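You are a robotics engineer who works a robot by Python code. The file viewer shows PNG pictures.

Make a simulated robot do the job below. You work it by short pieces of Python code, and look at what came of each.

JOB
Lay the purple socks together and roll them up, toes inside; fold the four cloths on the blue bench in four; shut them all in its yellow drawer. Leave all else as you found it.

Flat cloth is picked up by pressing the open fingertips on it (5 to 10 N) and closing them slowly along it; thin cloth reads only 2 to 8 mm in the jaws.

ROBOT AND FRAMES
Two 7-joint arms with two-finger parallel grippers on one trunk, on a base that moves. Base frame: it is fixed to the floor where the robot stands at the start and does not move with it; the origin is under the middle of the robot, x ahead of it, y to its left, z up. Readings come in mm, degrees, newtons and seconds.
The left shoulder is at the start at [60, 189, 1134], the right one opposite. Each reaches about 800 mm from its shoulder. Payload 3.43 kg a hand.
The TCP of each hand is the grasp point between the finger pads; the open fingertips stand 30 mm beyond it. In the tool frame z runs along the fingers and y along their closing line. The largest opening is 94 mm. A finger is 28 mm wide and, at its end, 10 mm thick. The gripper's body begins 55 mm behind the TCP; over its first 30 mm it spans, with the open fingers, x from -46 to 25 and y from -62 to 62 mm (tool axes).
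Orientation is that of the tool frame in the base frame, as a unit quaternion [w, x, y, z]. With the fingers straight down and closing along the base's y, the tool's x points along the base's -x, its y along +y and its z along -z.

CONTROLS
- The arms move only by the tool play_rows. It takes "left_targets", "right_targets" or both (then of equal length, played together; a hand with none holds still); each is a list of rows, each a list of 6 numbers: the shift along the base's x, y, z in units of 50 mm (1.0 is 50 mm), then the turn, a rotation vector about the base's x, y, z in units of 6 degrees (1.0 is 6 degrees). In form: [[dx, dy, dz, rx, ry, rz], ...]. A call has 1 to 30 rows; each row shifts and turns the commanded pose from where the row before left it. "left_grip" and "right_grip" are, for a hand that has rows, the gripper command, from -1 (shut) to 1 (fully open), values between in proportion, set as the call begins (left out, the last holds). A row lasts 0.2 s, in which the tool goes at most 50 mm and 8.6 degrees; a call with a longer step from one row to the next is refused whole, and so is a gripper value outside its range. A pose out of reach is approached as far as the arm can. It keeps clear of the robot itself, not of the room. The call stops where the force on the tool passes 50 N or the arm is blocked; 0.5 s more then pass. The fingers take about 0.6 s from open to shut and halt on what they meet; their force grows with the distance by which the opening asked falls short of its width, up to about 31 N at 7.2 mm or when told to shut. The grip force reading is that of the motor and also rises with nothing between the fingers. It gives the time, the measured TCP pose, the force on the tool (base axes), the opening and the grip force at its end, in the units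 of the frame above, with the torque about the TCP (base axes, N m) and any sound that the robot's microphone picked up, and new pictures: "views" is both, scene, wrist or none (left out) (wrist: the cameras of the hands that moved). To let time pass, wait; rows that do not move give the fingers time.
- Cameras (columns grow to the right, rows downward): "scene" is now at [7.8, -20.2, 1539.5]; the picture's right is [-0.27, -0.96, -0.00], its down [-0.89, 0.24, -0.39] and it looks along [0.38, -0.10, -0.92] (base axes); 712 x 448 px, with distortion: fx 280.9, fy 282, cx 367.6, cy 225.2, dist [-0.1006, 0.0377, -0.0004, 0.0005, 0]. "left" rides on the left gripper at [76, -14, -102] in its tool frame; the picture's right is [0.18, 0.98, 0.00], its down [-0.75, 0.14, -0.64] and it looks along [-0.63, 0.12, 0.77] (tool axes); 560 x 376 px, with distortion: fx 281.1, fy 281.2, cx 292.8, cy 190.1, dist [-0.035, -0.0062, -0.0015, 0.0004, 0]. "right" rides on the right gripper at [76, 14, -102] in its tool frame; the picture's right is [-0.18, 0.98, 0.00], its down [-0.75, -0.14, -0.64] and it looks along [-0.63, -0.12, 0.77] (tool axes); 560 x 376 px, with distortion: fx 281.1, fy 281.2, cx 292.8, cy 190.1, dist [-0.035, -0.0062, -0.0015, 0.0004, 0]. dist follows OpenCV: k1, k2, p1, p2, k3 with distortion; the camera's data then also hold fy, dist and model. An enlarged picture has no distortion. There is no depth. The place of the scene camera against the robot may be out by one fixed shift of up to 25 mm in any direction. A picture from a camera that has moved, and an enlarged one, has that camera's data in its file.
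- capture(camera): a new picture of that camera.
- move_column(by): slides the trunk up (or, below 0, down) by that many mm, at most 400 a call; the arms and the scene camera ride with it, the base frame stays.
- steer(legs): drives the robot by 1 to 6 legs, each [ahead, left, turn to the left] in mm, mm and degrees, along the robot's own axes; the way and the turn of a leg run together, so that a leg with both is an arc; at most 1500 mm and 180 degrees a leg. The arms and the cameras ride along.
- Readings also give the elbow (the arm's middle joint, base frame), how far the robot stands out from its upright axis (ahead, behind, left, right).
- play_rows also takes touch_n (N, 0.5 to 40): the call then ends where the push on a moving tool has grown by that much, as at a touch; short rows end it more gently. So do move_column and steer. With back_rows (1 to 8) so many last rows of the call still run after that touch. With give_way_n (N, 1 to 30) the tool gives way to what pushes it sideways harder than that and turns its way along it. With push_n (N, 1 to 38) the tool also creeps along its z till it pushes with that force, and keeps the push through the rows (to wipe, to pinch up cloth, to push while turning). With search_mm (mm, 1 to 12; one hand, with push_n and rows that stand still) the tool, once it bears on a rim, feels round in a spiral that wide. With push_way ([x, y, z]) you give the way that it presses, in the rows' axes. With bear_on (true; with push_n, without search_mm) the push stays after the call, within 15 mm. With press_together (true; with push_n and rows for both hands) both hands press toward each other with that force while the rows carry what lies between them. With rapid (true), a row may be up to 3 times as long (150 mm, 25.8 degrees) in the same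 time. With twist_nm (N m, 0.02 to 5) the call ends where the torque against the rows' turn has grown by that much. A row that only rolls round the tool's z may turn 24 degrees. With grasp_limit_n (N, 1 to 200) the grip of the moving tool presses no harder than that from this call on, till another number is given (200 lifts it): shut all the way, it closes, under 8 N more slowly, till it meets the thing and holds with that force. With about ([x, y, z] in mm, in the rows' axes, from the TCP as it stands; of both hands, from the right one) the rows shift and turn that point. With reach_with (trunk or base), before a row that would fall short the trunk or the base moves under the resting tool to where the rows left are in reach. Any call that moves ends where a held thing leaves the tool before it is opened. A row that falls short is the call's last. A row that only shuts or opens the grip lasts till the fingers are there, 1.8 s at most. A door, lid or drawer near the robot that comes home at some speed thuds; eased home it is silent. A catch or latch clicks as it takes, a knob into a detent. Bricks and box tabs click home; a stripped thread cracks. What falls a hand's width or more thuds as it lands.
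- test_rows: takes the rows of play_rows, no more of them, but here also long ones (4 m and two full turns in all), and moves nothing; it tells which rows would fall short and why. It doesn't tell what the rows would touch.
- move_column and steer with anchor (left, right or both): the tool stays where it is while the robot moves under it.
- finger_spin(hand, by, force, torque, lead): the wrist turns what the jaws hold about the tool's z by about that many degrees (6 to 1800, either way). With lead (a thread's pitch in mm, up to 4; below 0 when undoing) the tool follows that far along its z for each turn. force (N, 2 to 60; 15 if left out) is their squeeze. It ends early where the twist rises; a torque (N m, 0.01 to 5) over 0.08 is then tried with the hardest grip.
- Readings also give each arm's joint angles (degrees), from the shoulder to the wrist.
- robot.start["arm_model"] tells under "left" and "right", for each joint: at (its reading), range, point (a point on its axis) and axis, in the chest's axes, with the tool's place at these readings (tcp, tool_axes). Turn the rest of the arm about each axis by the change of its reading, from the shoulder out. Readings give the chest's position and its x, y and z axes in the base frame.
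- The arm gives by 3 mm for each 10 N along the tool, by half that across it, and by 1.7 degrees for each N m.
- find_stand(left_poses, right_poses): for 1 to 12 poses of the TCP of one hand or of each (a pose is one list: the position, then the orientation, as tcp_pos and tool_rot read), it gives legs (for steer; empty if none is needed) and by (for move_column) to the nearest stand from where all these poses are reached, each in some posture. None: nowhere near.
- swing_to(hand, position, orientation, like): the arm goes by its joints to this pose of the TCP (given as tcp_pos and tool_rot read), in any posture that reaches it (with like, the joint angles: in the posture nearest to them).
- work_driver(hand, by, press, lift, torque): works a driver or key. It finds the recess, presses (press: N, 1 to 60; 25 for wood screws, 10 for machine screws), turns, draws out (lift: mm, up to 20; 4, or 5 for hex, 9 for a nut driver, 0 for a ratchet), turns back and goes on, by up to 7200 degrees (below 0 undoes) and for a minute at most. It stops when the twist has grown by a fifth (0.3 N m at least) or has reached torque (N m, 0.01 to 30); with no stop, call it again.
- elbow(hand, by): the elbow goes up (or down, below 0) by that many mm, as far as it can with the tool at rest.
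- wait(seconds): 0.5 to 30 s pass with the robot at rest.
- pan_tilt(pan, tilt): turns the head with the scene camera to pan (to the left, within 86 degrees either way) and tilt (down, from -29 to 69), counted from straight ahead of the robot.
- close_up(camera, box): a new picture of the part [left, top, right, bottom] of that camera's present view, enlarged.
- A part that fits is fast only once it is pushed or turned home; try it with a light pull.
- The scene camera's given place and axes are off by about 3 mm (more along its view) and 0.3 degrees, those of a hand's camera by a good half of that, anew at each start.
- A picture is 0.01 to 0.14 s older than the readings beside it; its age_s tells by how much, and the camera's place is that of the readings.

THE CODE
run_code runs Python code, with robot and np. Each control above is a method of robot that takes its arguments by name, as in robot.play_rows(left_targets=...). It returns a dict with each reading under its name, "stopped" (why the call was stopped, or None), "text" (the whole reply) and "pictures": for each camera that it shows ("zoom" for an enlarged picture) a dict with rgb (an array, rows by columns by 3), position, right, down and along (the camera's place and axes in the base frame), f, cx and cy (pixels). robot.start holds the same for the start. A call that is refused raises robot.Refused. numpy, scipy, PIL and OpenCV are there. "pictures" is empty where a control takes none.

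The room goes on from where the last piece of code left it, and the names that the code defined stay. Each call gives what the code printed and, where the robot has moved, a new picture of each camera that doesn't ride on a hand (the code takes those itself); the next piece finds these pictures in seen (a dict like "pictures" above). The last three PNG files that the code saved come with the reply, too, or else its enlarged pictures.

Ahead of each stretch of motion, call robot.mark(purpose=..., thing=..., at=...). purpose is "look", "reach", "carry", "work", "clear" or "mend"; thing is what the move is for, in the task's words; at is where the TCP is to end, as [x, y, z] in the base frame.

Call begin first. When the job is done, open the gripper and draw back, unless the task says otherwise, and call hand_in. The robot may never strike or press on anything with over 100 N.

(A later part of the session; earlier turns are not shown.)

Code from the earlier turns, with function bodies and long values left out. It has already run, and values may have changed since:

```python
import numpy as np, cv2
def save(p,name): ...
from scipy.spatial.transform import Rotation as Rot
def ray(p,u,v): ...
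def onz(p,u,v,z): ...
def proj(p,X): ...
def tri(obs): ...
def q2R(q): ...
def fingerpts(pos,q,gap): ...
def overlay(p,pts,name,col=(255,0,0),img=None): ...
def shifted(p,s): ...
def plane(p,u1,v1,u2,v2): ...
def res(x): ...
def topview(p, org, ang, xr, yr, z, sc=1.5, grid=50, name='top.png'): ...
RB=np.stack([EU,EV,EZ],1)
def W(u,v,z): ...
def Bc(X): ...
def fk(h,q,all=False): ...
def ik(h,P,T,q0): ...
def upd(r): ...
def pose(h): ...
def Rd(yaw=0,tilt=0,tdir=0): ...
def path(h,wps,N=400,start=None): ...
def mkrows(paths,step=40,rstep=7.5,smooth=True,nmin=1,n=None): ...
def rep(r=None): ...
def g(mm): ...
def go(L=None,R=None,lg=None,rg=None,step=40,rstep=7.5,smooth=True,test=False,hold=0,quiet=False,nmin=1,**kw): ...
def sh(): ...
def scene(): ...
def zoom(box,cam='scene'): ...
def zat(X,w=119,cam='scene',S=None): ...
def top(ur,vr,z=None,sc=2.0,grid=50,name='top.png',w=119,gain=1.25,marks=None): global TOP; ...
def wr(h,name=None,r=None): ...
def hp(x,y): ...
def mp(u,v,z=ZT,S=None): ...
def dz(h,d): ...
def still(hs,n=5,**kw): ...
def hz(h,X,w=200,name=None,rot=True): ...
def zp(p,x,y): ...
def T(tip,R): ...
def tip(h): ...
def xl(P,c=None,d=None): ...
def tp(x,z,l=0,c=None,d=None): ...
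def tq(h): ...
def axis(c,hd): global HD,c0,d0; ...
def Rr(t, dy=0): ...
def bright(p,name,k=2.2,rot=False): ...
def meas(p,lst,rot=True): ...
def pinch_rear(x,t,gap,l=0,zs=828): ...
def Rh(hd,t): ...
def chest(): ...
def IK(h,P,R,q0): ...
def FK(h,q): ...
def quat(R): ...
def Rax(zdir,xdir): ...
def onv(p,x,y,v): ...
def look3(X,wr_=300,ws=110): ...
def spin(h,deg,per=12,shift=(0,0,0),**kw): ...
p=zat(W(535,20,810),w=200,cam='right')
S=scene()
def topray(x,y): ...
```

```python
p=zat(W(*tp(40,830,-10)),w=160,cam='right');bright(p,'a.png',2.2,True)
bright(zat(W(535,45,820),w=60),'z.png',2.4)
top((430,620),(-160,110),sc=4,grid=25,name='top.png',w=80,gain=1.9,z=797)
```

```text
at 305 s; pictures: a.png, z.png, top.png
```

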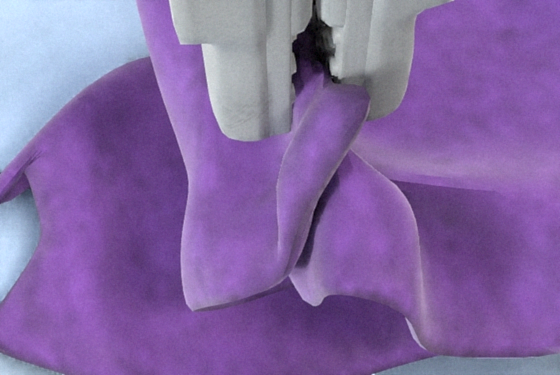

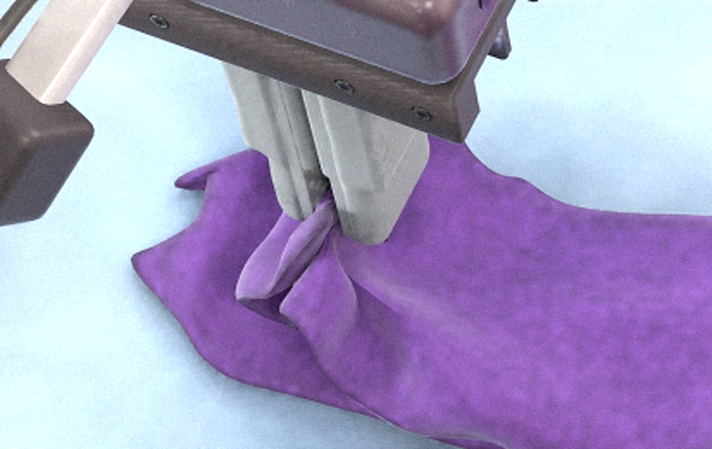

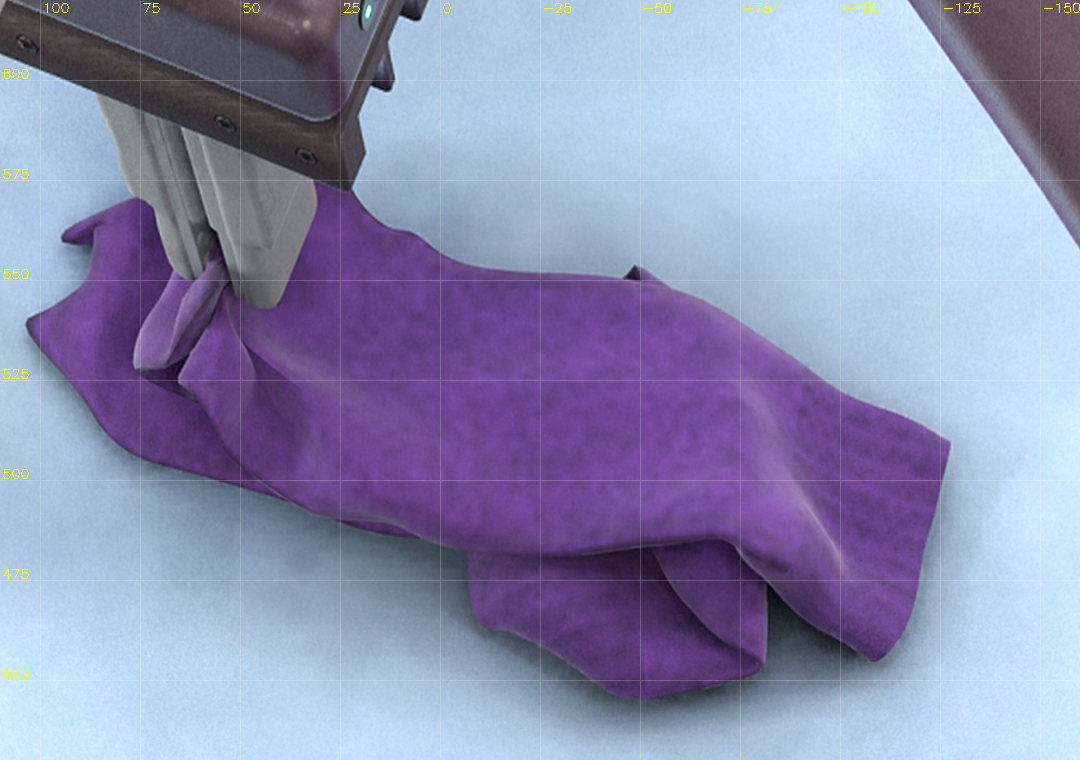

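```python
robot.mark(purpose='mend',thing='purple socks (upper sock cuff)',at=W(490,-112,865).tolist())
still(['right'],3,rg=40,quiet=True)
axis((488,-119),72)
go(R=[T((535,30,875),Rh(-111,0)),T((505,-70,868),Rh(-109,2)),T(tp(8,838,0),Rh(-108,3))],rg=32,step=35)
p=zat(W(*tp(15,806,0)),w=280,cam='right');bright(p,'a.png',1.8,True)
top((430,620),(-160,110),sc=4,grid=25,name='top.png',w=80,gain=1.9,z=797)
```

```text
left: uvz [ 451.1  150.2 1005.8] z[-0.02 -1.    0.01] y[-0.97  0.01 -0.24] F [-0.7 -0.5  0. ] gap 50.2 gf 0.1 q [41, 46, 23, 103, -131, -96, 172]
right: uvz [ 490.1 -113.3  867.8] z[ 0.02  0.05 -1.  ] y[0.31 0.95 0.05] F [ 0.1 -0.1  0. ] gap 32.3 gf 0.2 q [-23, 25, 35, 106, 11, 12, 30]
t 307.8 stopped None
["right joints allow a turn about the tool's z of: [150.0, -200.0]"]
at 308 s; pictures: scene, a.png, top.png
```

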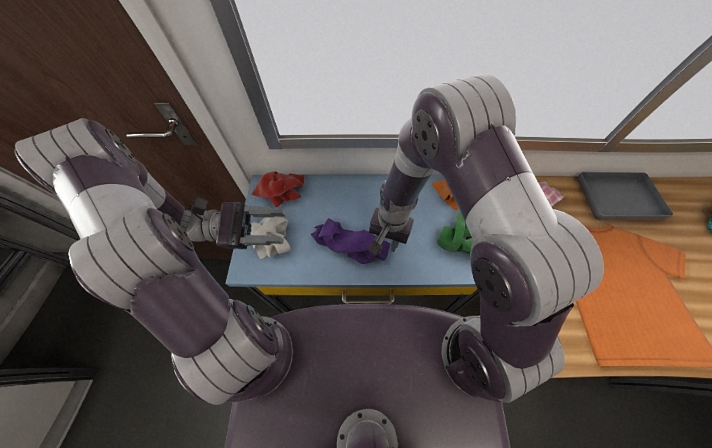

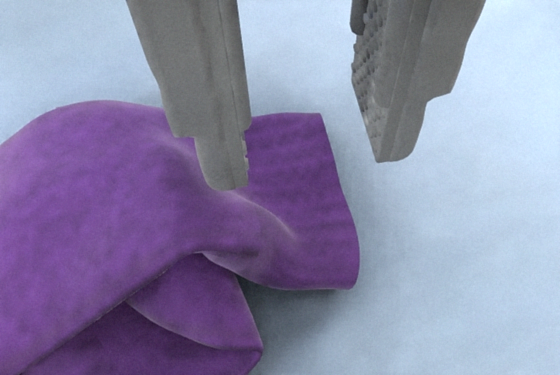

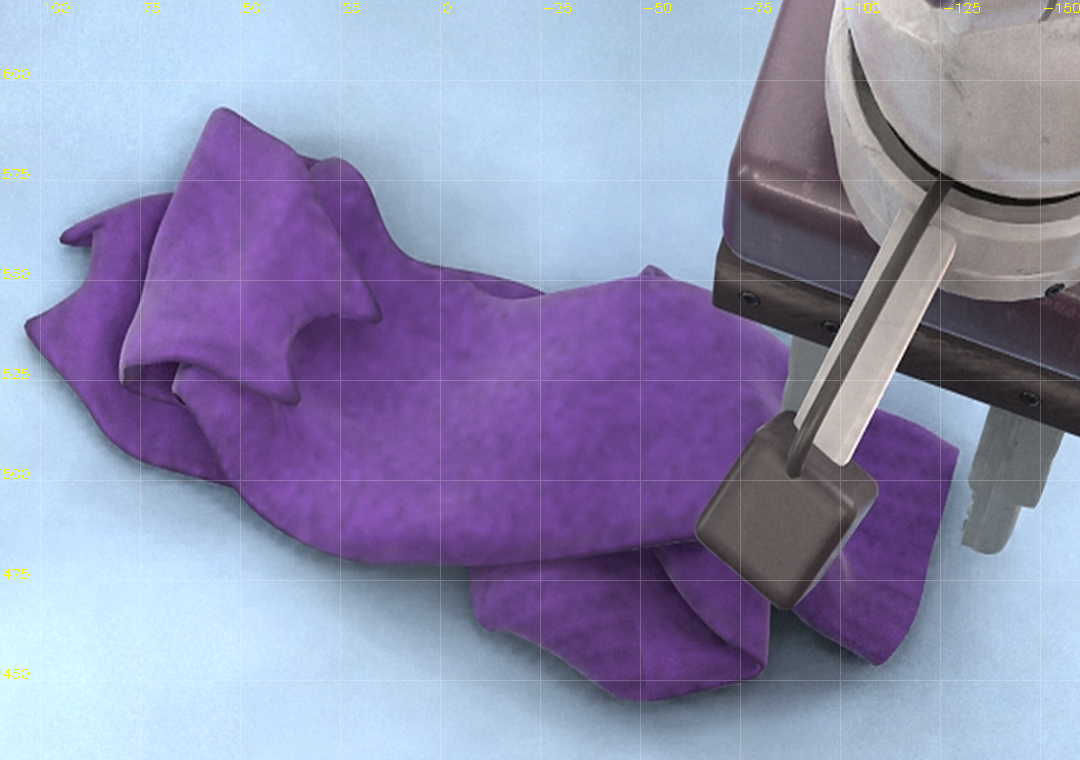

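```python
meas(p,[('c1',(320,113),806),('c2',(352,288),806),('mid',(347,200),806)])
a=Bc(onz(p,*zp(p,320,113),806));b=Bc(onz(p,*zp(p,352,288),806));m=Bc(onz(p,*zp(p,347,200),806))
axis(m[:2],72)
robot.mark(purpose='mend',thing='purple socks (upper sock cuff)',at=W(*tp(6,835,0)).tolist())
go(R=[T(tp(5,815,-2),Rh(-108,3))],step=12,quiet=True)
r=go(R=[T(tp(5,800,-2),Rh(-108,3))],step=5,touch_n=2.5,quiet=True)
r=still(['right'],2,push_n=5,quiet=True);tq('right');print(tip('right'))
bright(zat(W(*tp(10,810,0)),w=240,cam='right'),'a.png',1.8,True)
r=still(['right'],5,rg=0,grasp_limit_n=15,push_n=5);tq('right')
bright(zat(W(*tp(10,810,0)),w=240,cam='right'),'b.png',1.8,True)
```

```text
c1 [ 509. -129.  806.] [ -3. -23.]
c2 [ 455. -108.  806.] [ 0.2 35. ]
mid [ 477. -120.  806.] [-4.6  9.6]
right tool F [-0.2  0.3 -3.8] T [-0.077 -0.016 -0.001] load at y 20.2
[ 481.74708369 -115.66492022  804.14352024]
left: uvz [ 450.9  150.4 1005.8] z[-0.02 -1.    0.01] y[-0.97  0.01 -0.24] F [-0.5  0.  -0.1] gap 50.2 gf 0.1 q [41, 46, 23, 103, -131, -96, 172]
right: uvz [ 481.  -116.9  834.9] z[ 0.02  0.05 -1.  ] y[0.31 0.95 0.06] F [-0.1  0.1  5. ] gap 2.3 gf 15.7 q [-23, 27, 41, 103, 19, 7, 22]
t 313.3 stopped None
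["right joints allow a turn about the tool's z of: [240.0, -200.0]"]
right tool F [ 0.1  0.3 -5. ] T [-0.034  0.053  0.013] load at y 6.8
at 313 s; pictures: scene, a.png, b.png
```

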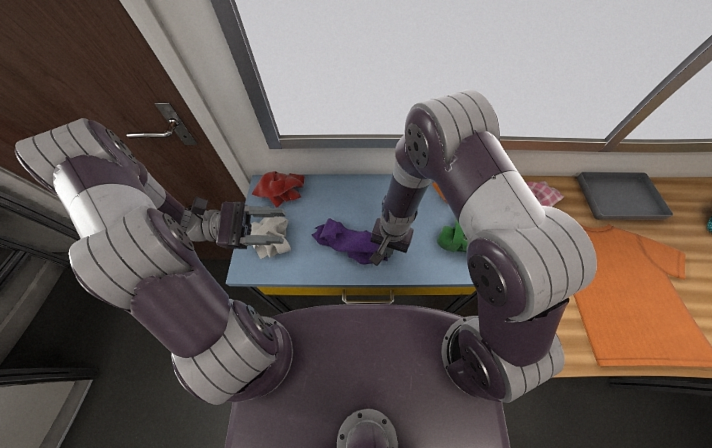

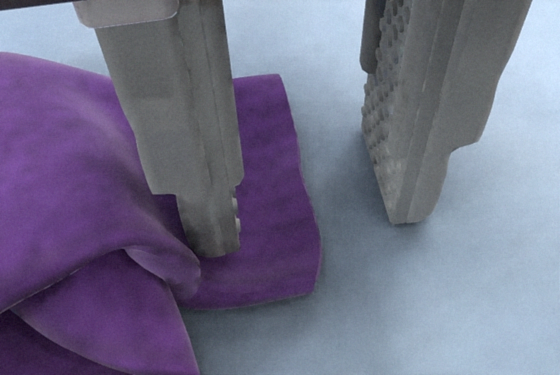

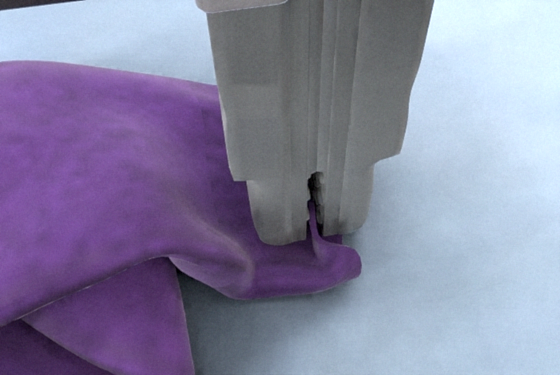

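```python
robot.mark(purpose='carry',thing='purple socks (upper sock)',at=W(610,-180,1190).tolist())
wps=[T((495,-100,880),Rh(-106,2)),T((530,-60,1010),Rh(-100,0)),T((560,-70,1120),Rh(-92,0)),T((610,-180,1160),Rh(-82,0))]
r=go(R=wps,test=True)
```

```text
13 right hand would fall short: row 8, 9, 10, 11, 12, 13 (row 8: joint 6 at its end (1 is at the shoulder); short by 27.0 mm and 2.0 degrees; the last pose is in reach with the trunk moved by 150.0 mm; with reach_with the robot looks for a place from which the rows are in reach)
at 313 s; pictures: scene
```

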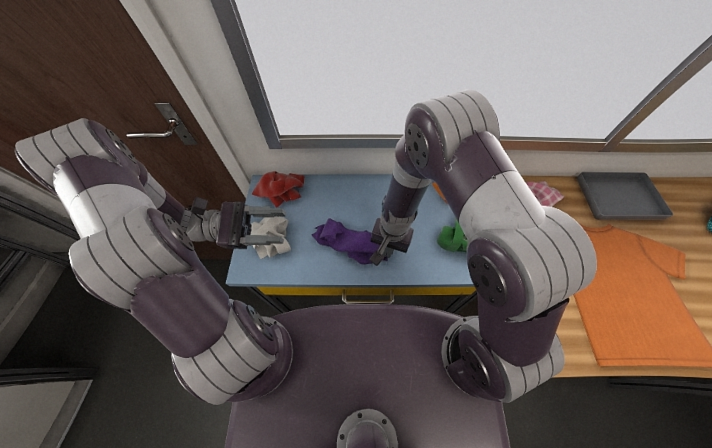

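```python
def Rl(hd,t,f=0):
    "Rh plus a lean of the fingers ahead (+u) by f"
    return Rot.from_rotvec(RB@np.array([0,-1,0])*np.radians(f))*Rh(hd,t)
for t,f in [(45,0),(40,15),(25,25),(60,10)]:
    wps=[T((495,-100,880),Rl(-106,2+t*.15,f*.2)),T((530,-60,1010),Rl(-100,t*.6,f*.6)),T((560,-70,1120),Rl(-92,t,f)),T((610,-170,1155),Rl(-85,t,f))]
    print(t,f);r=go(R=wps,test=True)
```

```text
45 0
12 right hand would fall short: row 9, 10, 11, 12 (row 9: joint 6 at its end (1 is at the shoulder); short by 27.0 mm and 5.0 degrees; another posture of the arm reaches the last pose; with reach_with the robot looks for a place from which the rows are in reach)
40 15
12 right hand would fall short: row 11, 12 (row 11: joint 6 at its end (1 is at the shoulder); short by 36.0 mm and 2.0 degrees; another posture of the arm reaches the last pose; with reach_with the robot looks for a place from which the rows are in reach)
25 25
12 every row is in reach
60 10
13 right hand would fall short: row 9, 10, 11, 12, 13 (row 9: joint 6 at its end (1 is at the shoulder); short by 17.0 mm and 4.0 degrees; another posture of the arm reaches the last pose; with reach_with the robot looks for a place from which the rows are in reach)
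at 313 s; pictures: scene
```

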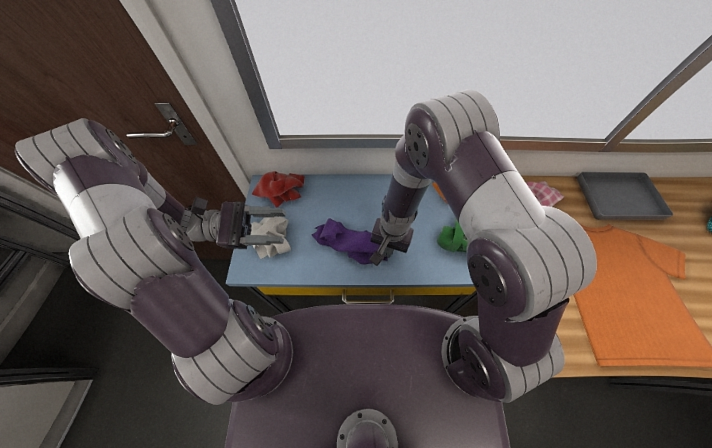

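```python
t,f=25,25
wps=[T((495,-100,880),Rl(-106,2+t*.15,f*.2)),T((530,-60,1010),Rl(-100,t*.6,f*.6)),T((560,-70,1120),Rl(-92,t,f)),T((610,-170,1155),Rl(-85,t,f))]
r=go(R=wps,step=30,hold=2)
bright(zat(W(600,-120,900),w=260),'z.png',1.8)
wr('left');wr('right')
```

```text
left: uvz [ 451.2  149.8 1005.7] z[-0.02 -1.    0.01] y[-0.97  0.01 -0.24] F [-0.3 -0.3 -0.3] gap 50.2 gf 0.1 q [41, 46, 25, 101, -131, -96, 172]
right: uvz [ 599.3 -183.4 1178.7] z[ 0.35  0.42 -0.84] y[-0.25  0.9   0.35] F [-0.6  0.4 -1. ] gap 2.1 gf 15.9 q [3, -3, 22, 96, 35, 50, -34]
t 317.2 stopped None
["right joints allow a turn about the tool's z of: [200.0, -140.0]"]
at 319 s; pictures: scene, z.png, left.png, right.png
```

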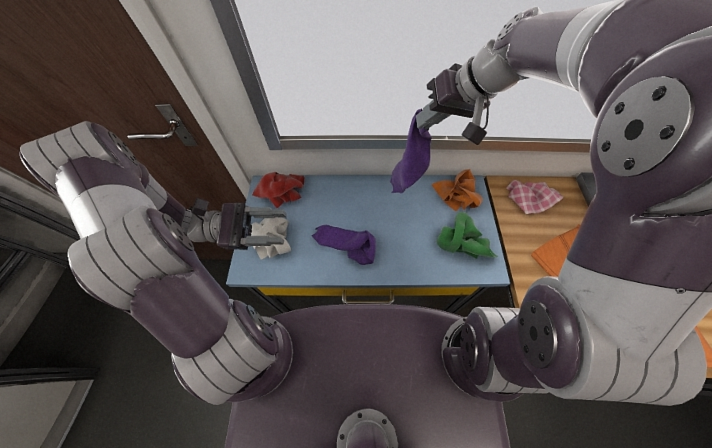

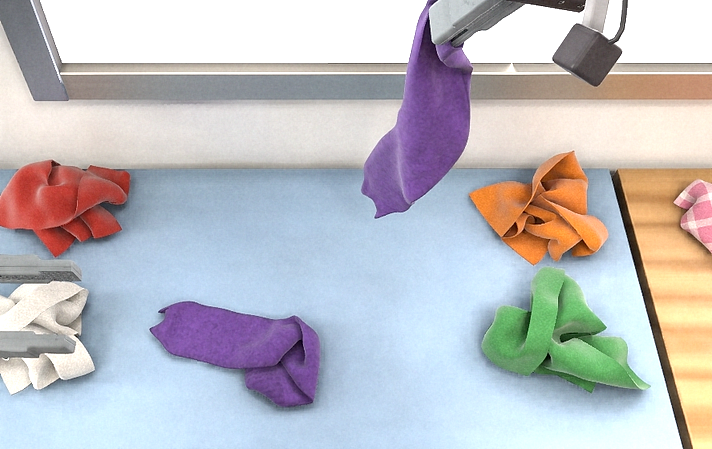

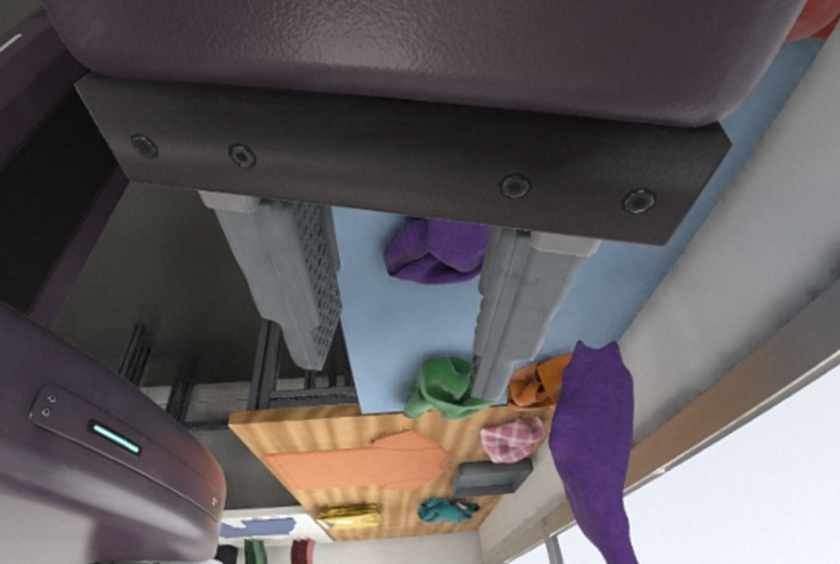

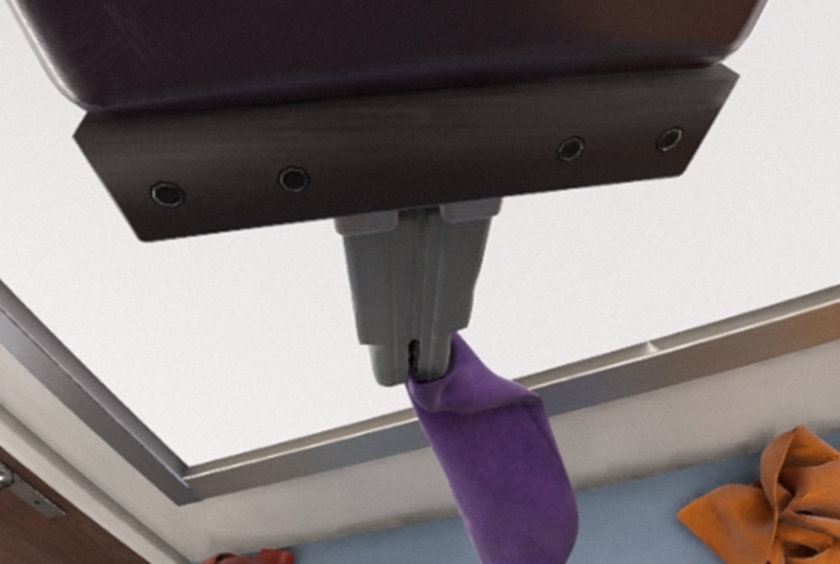

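```python
ps=zat(W(625,-150,900),w=130);bright(ps,'z.png',2.0)
pl=zat(W(625,-150,930),w=300,cam='left');bright(pl,'left.png',2.0,False)
pr=zat(W(625,-150,930),w=300,cam='right');bright(pr,'right.png',2.0,True)
```

```text
at 324 s; pictures: z.png, left.png, right.png
```

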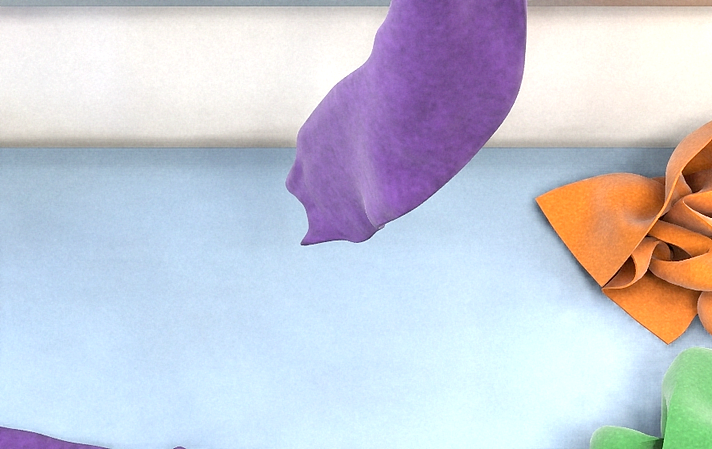

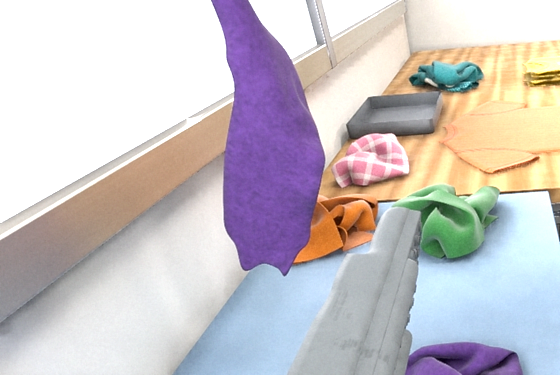

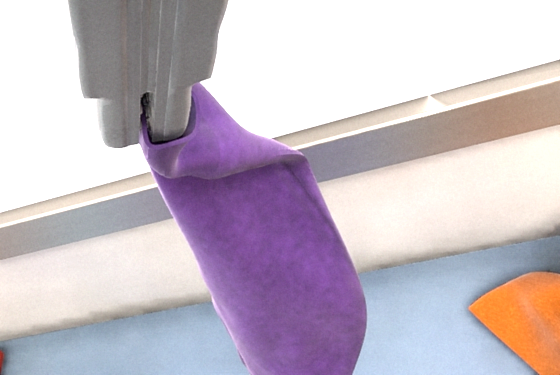

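```python
for nm,a,b in [('far',(288,186),(243,268)),('near',(302,244),(285,275)),('farsh',(298,140),(226,225)),('nearsh',(372,235),(308,243)),('heel',(520,85),(324,155))]:
    X,e=tri([(ps,*a),(pl,*b)]);print(nm,Bc(X).round(0),e)
```

```text
far [ 671. -118.  882.] [3.5, 3.5]
near [ 642. -126.  868.] [3.4, 3.4]
farsh [ 671. -121.  919.] [3.5, 3.5]
nearsh [ 633. -162.  882.] [0.9, 0.9]
heel [ 637. -227.  956.] [25.4, 25.4]
at 324 s; pictures: none, as the robot has not moved
```

```python
ps=zat(W(635,-160,930),w=130);pl=zat(W(625,-150,930),w=300,cam='left')
bright(ps,'z.png',2.0);bright(pl,'left.png',2.0,False)
```

```text
at 324 s; pictures: z.png, left.png
```

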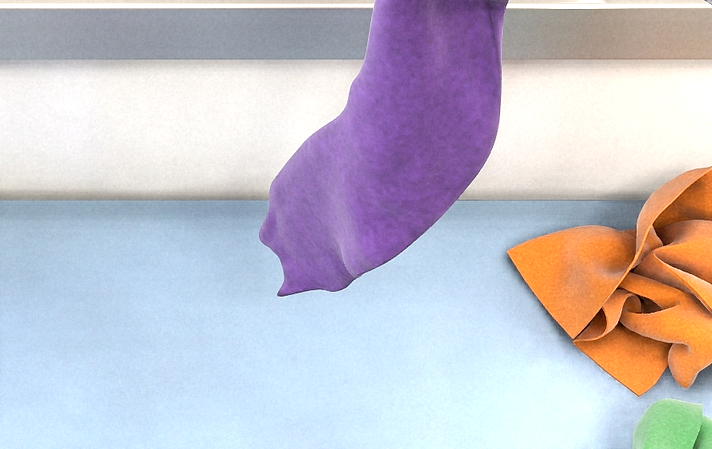

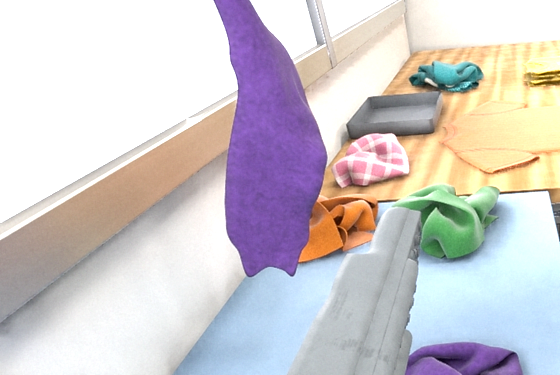

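```python
def Rz(a): return Rot.from_euler('z',a,degrees=True)
R1=Rz(-28)*Rl(-85,25,25)
wps=[T((597,-268,1122),R1),T((595,-238,1080),R1),T((593,-190,1058),R1),T((605,-105,995),R1),T((635,-15,930),Rz(-35)*Rl(-85,18,20)),T((712,68,826),Rz(-42)*Rl(-85,10,12))]
r=go(R=wps,test=True)
if 'every row' in r['text']:
    robot.mark(purpose='carry',thing='purple socks (first sock)',at=wps[-1][0].tolist())
    r=go(R=wps[:1],step=18,hold=3,quiet=True)
    r=go(R=wps[1:4],step=18,quiet=True)
    rep();bright(zat(W(630,-120,850),w=170),'z.png',2.0)
    bright(zat(W(625,-150,850),w=300,cam='left'),'left.png',2.0,False)
```

```text
16 right hand would fall short: row 16 (row 16: joint 5 at its end (1 is at the shoulder); short by 27.0 mm and 2.0 degrees; another posture of the arm reaches the last pose; with reach_with the robot looks for a place from which the rows are in reach)
at 324 s; pictures: scene
```

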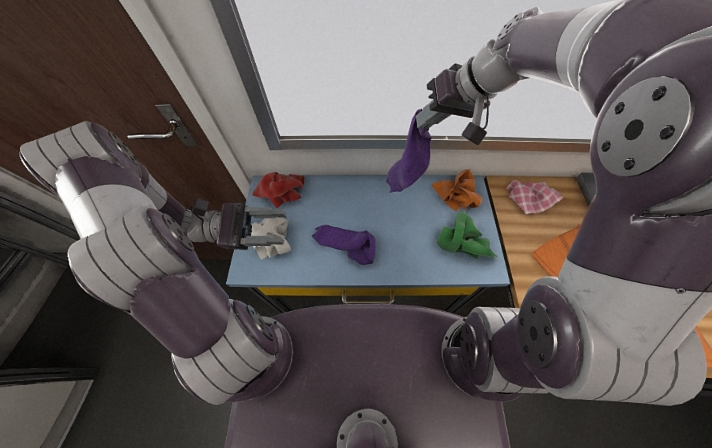

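```python
robot.mark(purpose='carry',thing='purple socks (first sock)',at=wps[-1][0].tolist())
r=go(R=wps[:1],step=18,hold=3,quiet=True)
r=go(R=wps[1:4],step=18,quiet=True)
rep();bright(zat(W(630,-120,850),w=170),'z.png',2.0)
bright(zat(W(625,-150,850),w=300,cam='left'),'left.png',2.0,False)
```

```text
left: uvz [ 451.1  150.2 1005.6] z[-0.02 -1.    0.01] y[-0.97  0.01 -0.24] F [-0.5 -0.1 -0.1] gap 50.2 gf 0.0 q [41, 44, 28, 100, -131, -96, 172]
right: uvz [ 589.3 -110.8 1019.4] z[ 0.51  0.21 -0.84] y[0.21 0.91 0.35] F [-0.4  1.1 -1. ] gap 2.1 gf 15.3 q [-18, -1, 41, 105, 54, 3, -17]
t 329.8 stopped None
at 330 s; pictures: scene, z.png, left.png
```

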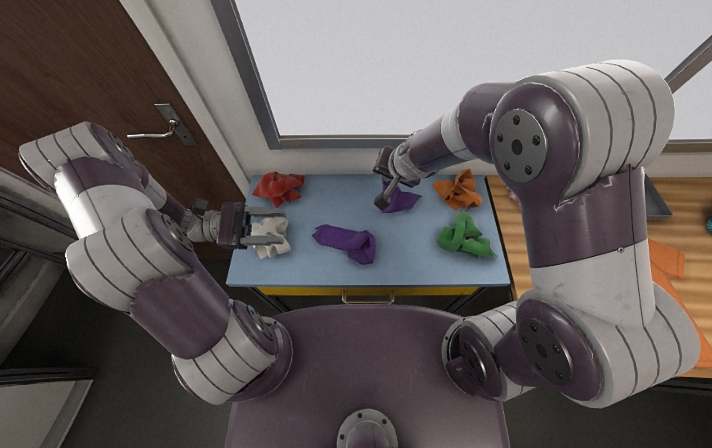

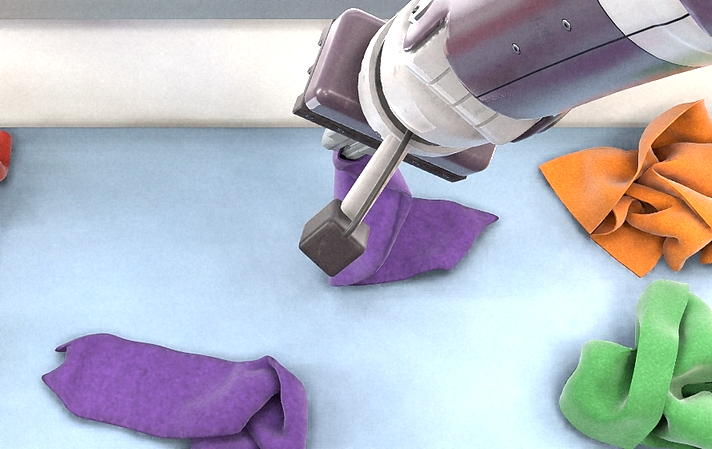

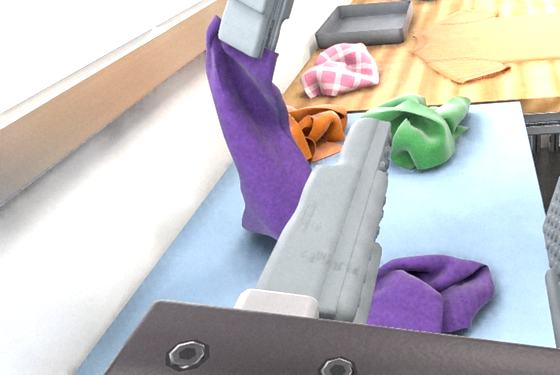

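```python
top((540,760),(-260,20),sc=3.5,grid=25,name='top.png',w=80,gain=1.9,z=797)
pr=zat(W(640,-150,810),w=300,cam='right');bright(pr,'right.png',2.0,True)
```

```text
at 330 s; pictures: top.png, right.png
```

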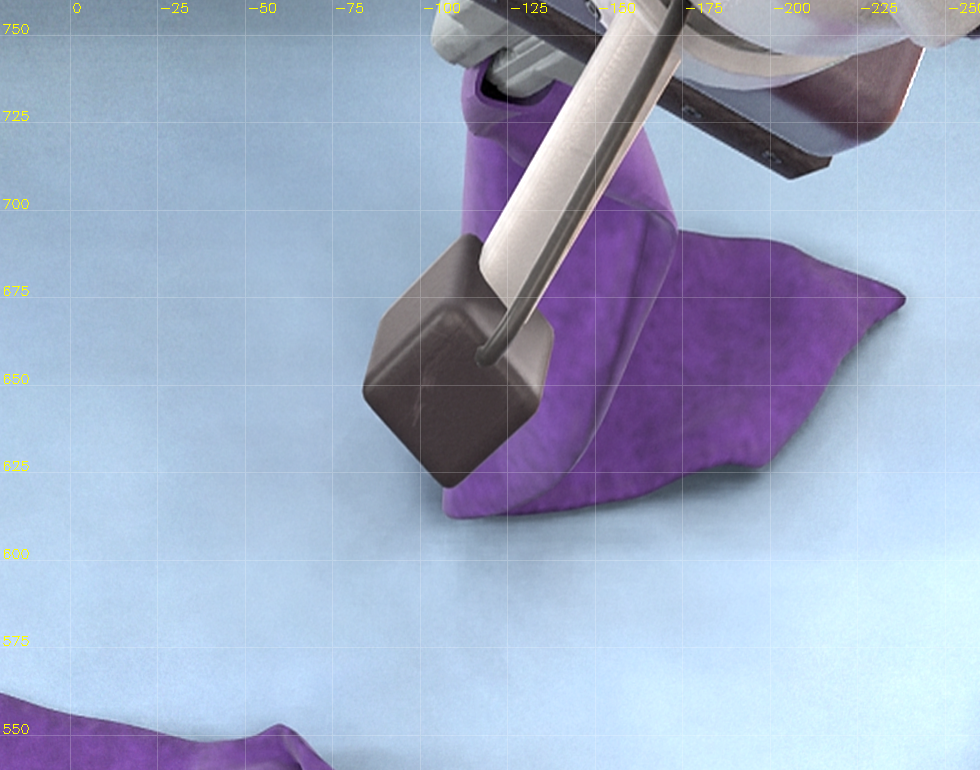

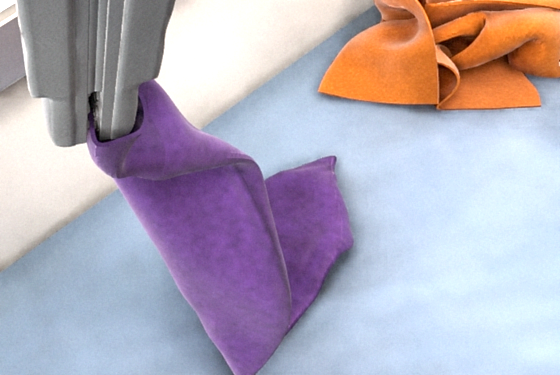

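```python
wps=[T((622,-25,930),Rz(-35)*Rl(-85,12,14)),T((700,62,828),Rz(-42)*Rl(-85,4,6))]
r=go(R=wps,test=True)
if 'every row' in r['text']:
    r=go(R=wps,step=20)
    top((420,770),(-260,130),sc=2.6,grid=25,name='top.png',w=100,gain=1.9,z=797)
    pr=zat(W(660,0,810),w=420,cam='right');bright(pr,'right.png',2.0,True)
```

```text
7 every row is in reach
left: uvz [ 450.9  150.2 1005.7] z[-0.02 -1.    0.01] y[-0.97  0.01 -0.24] F [-0.3 -0.2 -0.1] gap 50.2 gf 0.2 q [41, 43, 29, 99, -131, -96, 172]
right: uvz [694.7  60.9 857.7] z[ 0.12 -0.02 -0.99] y[0.59 0.8  0.06] F [ 0.2 -0.  -0.7] gap 2.1 gf 15.4 q [-33, 79, 0, 41, -6, 56, 73]
t 334.6 stopped None
["right joints allow a turn about the tool's z of: [0.0, 0.0]"]
at 335 s; pictures: scene, top.png, right.png
```

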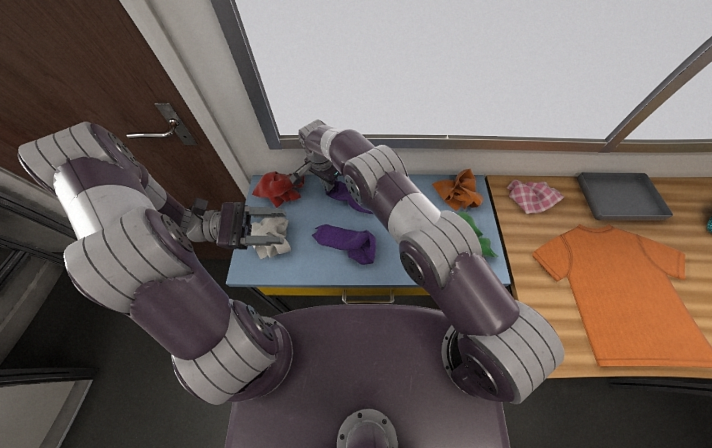

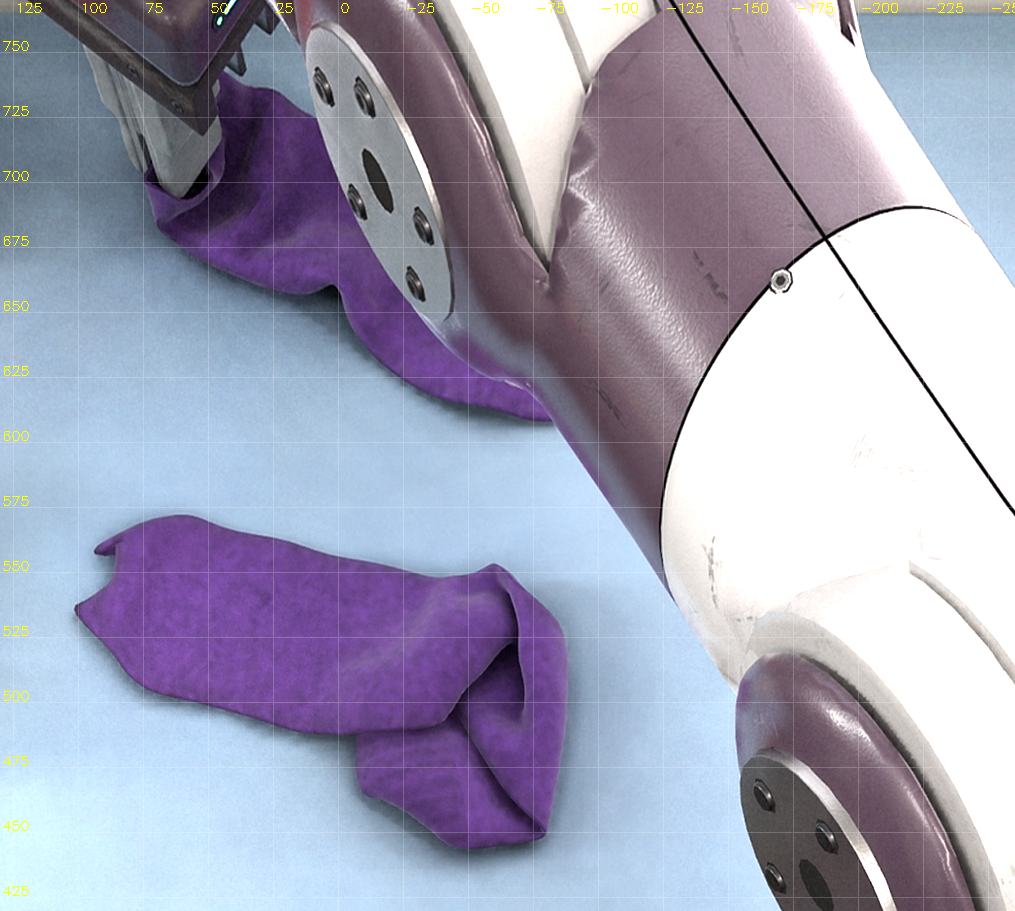

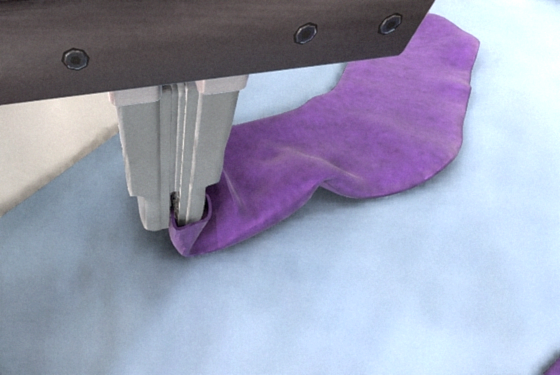

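```python
robot.mark(purpose='clear',thing='purple socks (first sock)',at=W(690,70,895).tolist())
still(['right'],2,rg=36,quiet=True)
axis((546,86),-104)
robot.mark(purpose='reach',thing='purple socks (second sock, toe)',at=W(*tp(2,860,0)).tolist())
pL,RL=pose('left')
go(L=[(W(451,240,1006),None)],R=[T((680,68,865),Rz(-38)*Rl(-85,2,8)),T((590,80,860),Rh(-110,-2)),T(tp(2,832,0),Rh(-104,-3))],step=30)
p=zat(W(*tp(10,806,0)),w=280,cam='right');bright(p,'a.png',1.8,True)
top((420,770),(-260,130),sc=2.6,grid=25,name='top.png',w=100,gain=1.9,z=797)
```

```text
Traceback (most recent call last):
  File "code125", line 6, in <module>
    go(L=[(W(451,240,1006),None)],R=[T((680,68,865),Rz(-38)*Rl(-85,2,8)),T((590,80,860),Rh(-110,-2)),T(tp(2,832,0),Rh(-104,-3))],step=30)
    ~~^^^^^^^^^^^^^^^^^^^^^^^^^^^^^^^^^^^^^^^^^^^^^^^^^^^^^^^^^^^^^^^^^^^^^^^^^^^^^^^^^^^^^^^^^^^^^^^^^^^^^^^^^^^^^^^^^^^^^^^^^^^^^^^^^^^
  File "code9", line 53, in go
    rows=mkrows(paths,step,rstep,smooth,nmin)
  File "code9", line 32, in mkrows
    pp=PchipInterpolator(t,P)(ts) if smooth and K>2 else np.stack([np.interp(ts,t,P[:,i]) for i in range(3)],1)
                                                                   ~~~~~~~~~^^^^^^^^^^^^^
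ValueError: fp and xp are not of the same length.
at 336 s; pictures: scene
```

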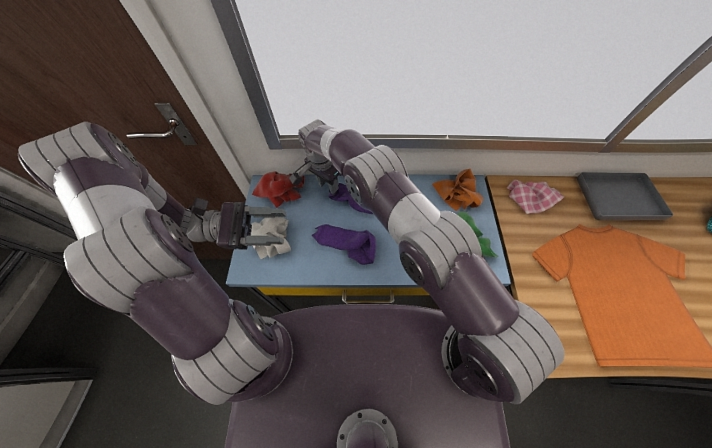

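```python
go(L=[(W(451,190,1006),None),(W(451,235,1006),None),(W(451,240,1006),None)],R=[T((678,66,866),Rz(-38)*Rl(-85,2,10)),T((590,80,860),Rh(-110,-2)),T(tp(2,832,0),Rh(-104,-3))],step=30)
p=zat(W(*tp(10,806,0)),w=280,cam='right');bright(p,'a.png',1.8,True)
top((420,770),(-260,130),sc=2.6,grid=25,name='top.png',w=100,gain=1.9,z=797)
```

```text
left: uvz [ 450.9  188.2 1005.7] z[-0.02 -1.    0.01] y[-0.97  0.01 -0.24] F [-0.1 -0.5 -0.3] gap 50.2 gf 0.0 q [45, 52, 14, 102, -135, -98, 174]
right: uvz [669.9  70.2 895.5] z[ 0.14 -0.07 -0.99] y[0.52 0.85 0.01] F [ 0.   0.2 -0.3] gap 35.9 gf 0.1 q [-36, 69, 2, 50, -9, 55, 73]
t 336.5 stopped None
['left hand out of reach, approached as far as the arm can: row 2 (row 2: joint 7 at its end (1 is at the shoulder); short by 7.0 mm and 0.0 degrees)', "left joints allow a turn about the tool's z of: [340.0, 0.0]", "right joints allow a turn about the tool's z of: [100.0, -240.0]"]
at 337 s; pictures: scene, a.png, top.png
```

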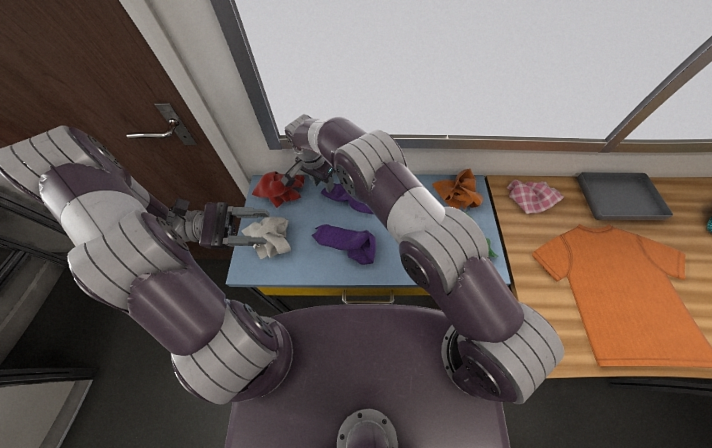

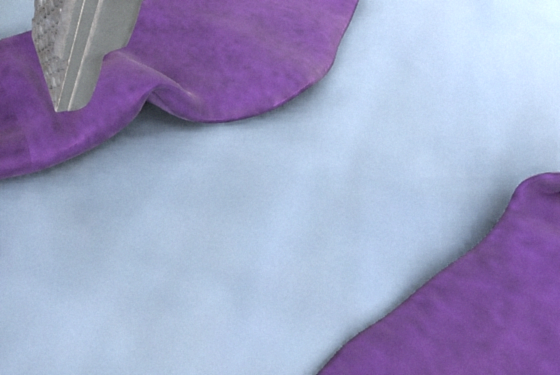

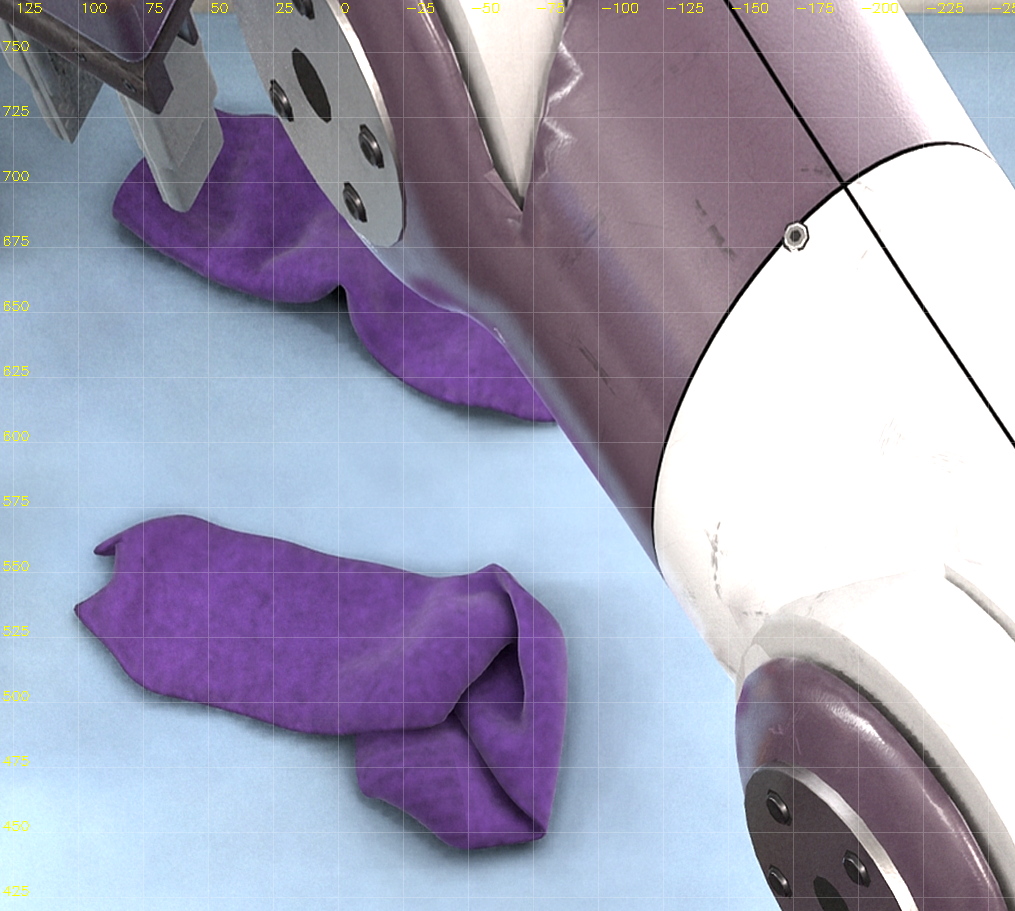

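```python
pL,RL=pose('left');RL2=RL*Rot.from_euler('z',18,degrees=True)
go(L=[(W(451,215,1010),RL2),(W(451,225,1012),RL2)],R=[T((590,80,858),Rh(-110,-2)),T(tp(2,832,0),Rh(-104,-3))],step=30)
p=zat(W(*tp(10,806,0)),w=280,cam='right');bright(p,'a.png',1.8,True)
```

```text
left: uvz [ 450.7  225.4 1011.2] z[-0.02 -1.    0.01] y[-0.85  0.01 -0.53] F [-0.6 -0.4 -0.2] gap 50.2 gf 0.0 q [49, 54, 13, 97, -138, -103, 159]
right: uvz [545.1  86.3 862.4] z[-0.01 -0.05 -1.  ] y[ 0.25  0.97 -0.05] F [ 0.2  0.1 -0.5] gap 35.9 gf 0.1 q [-44, 56, 12, 71, -2, 43, 60]
t 338.0 stopped None
["left joints allow a turn about the tool's z of: [330.0, -10.0]", "right joints allow a turn about the tool's z of: [110.0, -230.0]"]
at 338 s; pictures: scene, a.png
```

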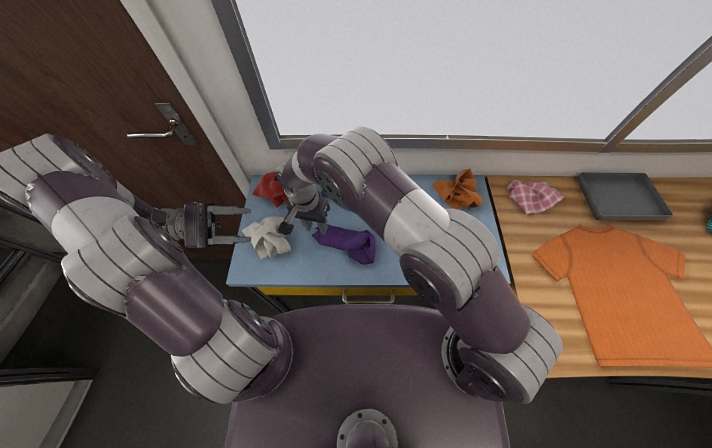

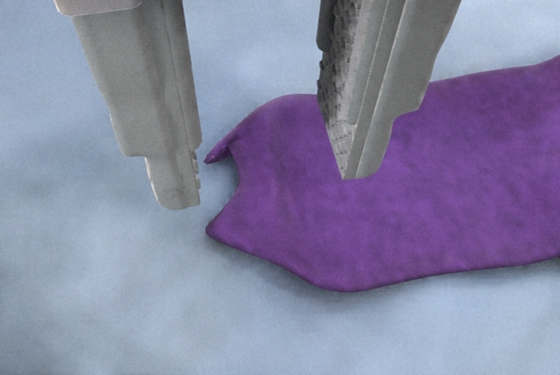

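```python
meas(p,[('nearprong',(207,232),806),('notch',(240,185),806),('farprong',(205,161),810),('nearsh',(335,291),806),('farsh',(290,95),806),('near2',(555,257),806),('far2',(520,62),806)])
```

```text
nearprong [538. 102. 806.] [-13.9 -11.9]
notch [548.  87. 806.] [-1.7  1.6]
farprong [558.  95. 810.] [-11.7   9.6]
nearsh [508.  76. 806.] [ 19.  -34.7]
farsh [573.  57. 806.] [22.  33.6]
near2 [489.  10. 806.] [ 86.9 -36.6]
far2 [553. -34. 806.] [114.7  35.8]
at 338 s; pictures: none, as the robot has not moved
```

```python
r=go(R=[T(tp(3,814,0),Rh(-104,-3))],step=12,quiet=True)
r=go(R=[T(tp(3,800,0),Rh(-104,-3))],step=5,touch_n=2.5,quiet=True)
r=still(['right'],2,push_n=5,quiet=True);tq('right');print(tip('right'))
bright(zat(W(*tp(10,810,0)),w=240,cam='right'),'a.png',1.8,True)
r=still(['right'],5,rg=0,grasp_limit_n=15,push_n=5);tq('right')
bright(zat(W(*tp(10,810,0)),w=240,cam='right'),'b.png',1.8,True)
```

```text
right tool F [-0.7 -0.4 -3.4] T [-0.057  0.041  0.008] load at y 17.0
[545.33036805  83.11076611 807.24148648]
left: uvz [ 450.7  225.  1012.1] z[-0.02 -1.    0.01] y[-0.85  0.01 -0.53] F [-0.6 -0.3 -0.2] gap 50.2 gf 0.0 q [49, 54, 13, 97, -138, -103, 159]
right: uvz [546.   84.8 836.4] z[-0.01 -0.05 -1.  ] y[ 0.25  0.97 -0.05] F [ 0.2 -1.1  5.3] gap 3.6 gf 12.8 q [-44, 59, 13, 69, -3, 41, 60]
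t 343.1 stopped None
["right joints allow a turn about the tool's z of: [110.0, -230.0]"]
right tool F [-0.5 -1.3 -5.2] T [0.066 0.077 0.006] load at y -12.5
at 343 s; pictures: scene, a.png, b.png
```

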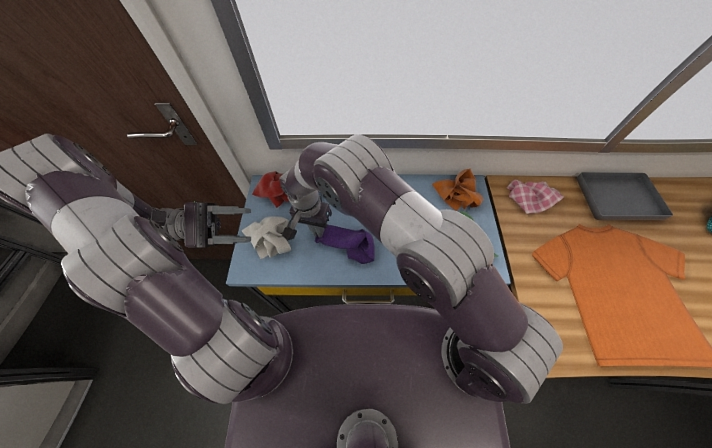

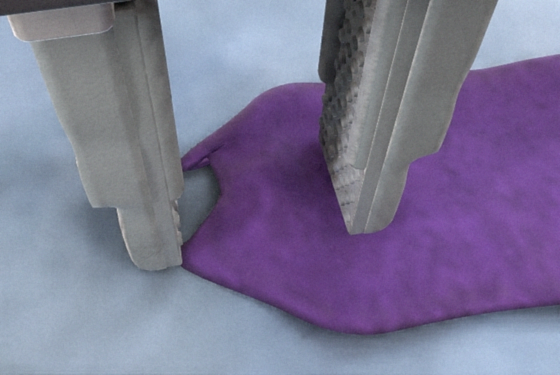

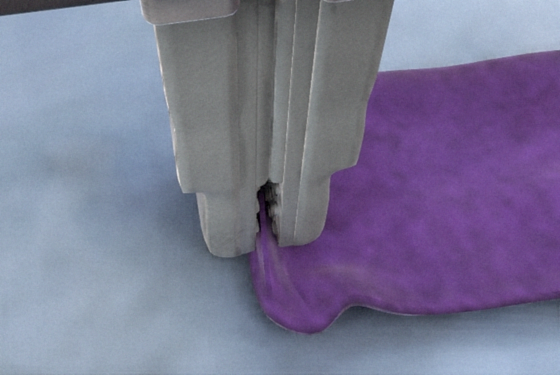

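```python
wps=[T((535,45,890),Rl(-104,0,5)),T((535,0,1010),Rl(-104,10,18)),T((560,5,1110),Rl(-104,15,28)),T((630,45,1140),Rl(-104,15,35))]
r=go(R=wps,test=True)
if 'every row' in r['text']:
    robot.mark(purpose='carry',thing='purple socks (second sock)',at=W(655,-225,840).tolist())
    r=go(R=wps,step=25,hold=3)
    ps=zat(W(650,30,930),w=200);bright(ps,'z.png',2.0)
    pl=zat(W(650,50,930),w=400,cam='left');bright(pl,'left.png',2.0,False)
```

```text
11 every row is in reach
left: uvz [ 450.9  225.2 1011.9] z[-0.02 -1.    0.01] y[-0.85  0.01 -0.53] F [-0.7 -0.3 -0.2] gap 50.2 gf 0.0 q [49, 54, 13, 97, -138, -103, 159]
right: uvz [ 611.8   37.  1160.1] z[ 0.6   0.25 -0.76] y[0.05 0.94 0.34] F [ 0.   0.5 -0.8] gap 3.2 gf 16.1 q [-38, 10, 15, 95, -26, 23, 68]
t 347.5 stopped None
["right joints allow a turn about the tool's z of: [110.0, -240.0]"]
at 349 s; pictures: scene, z.png, left.png
```

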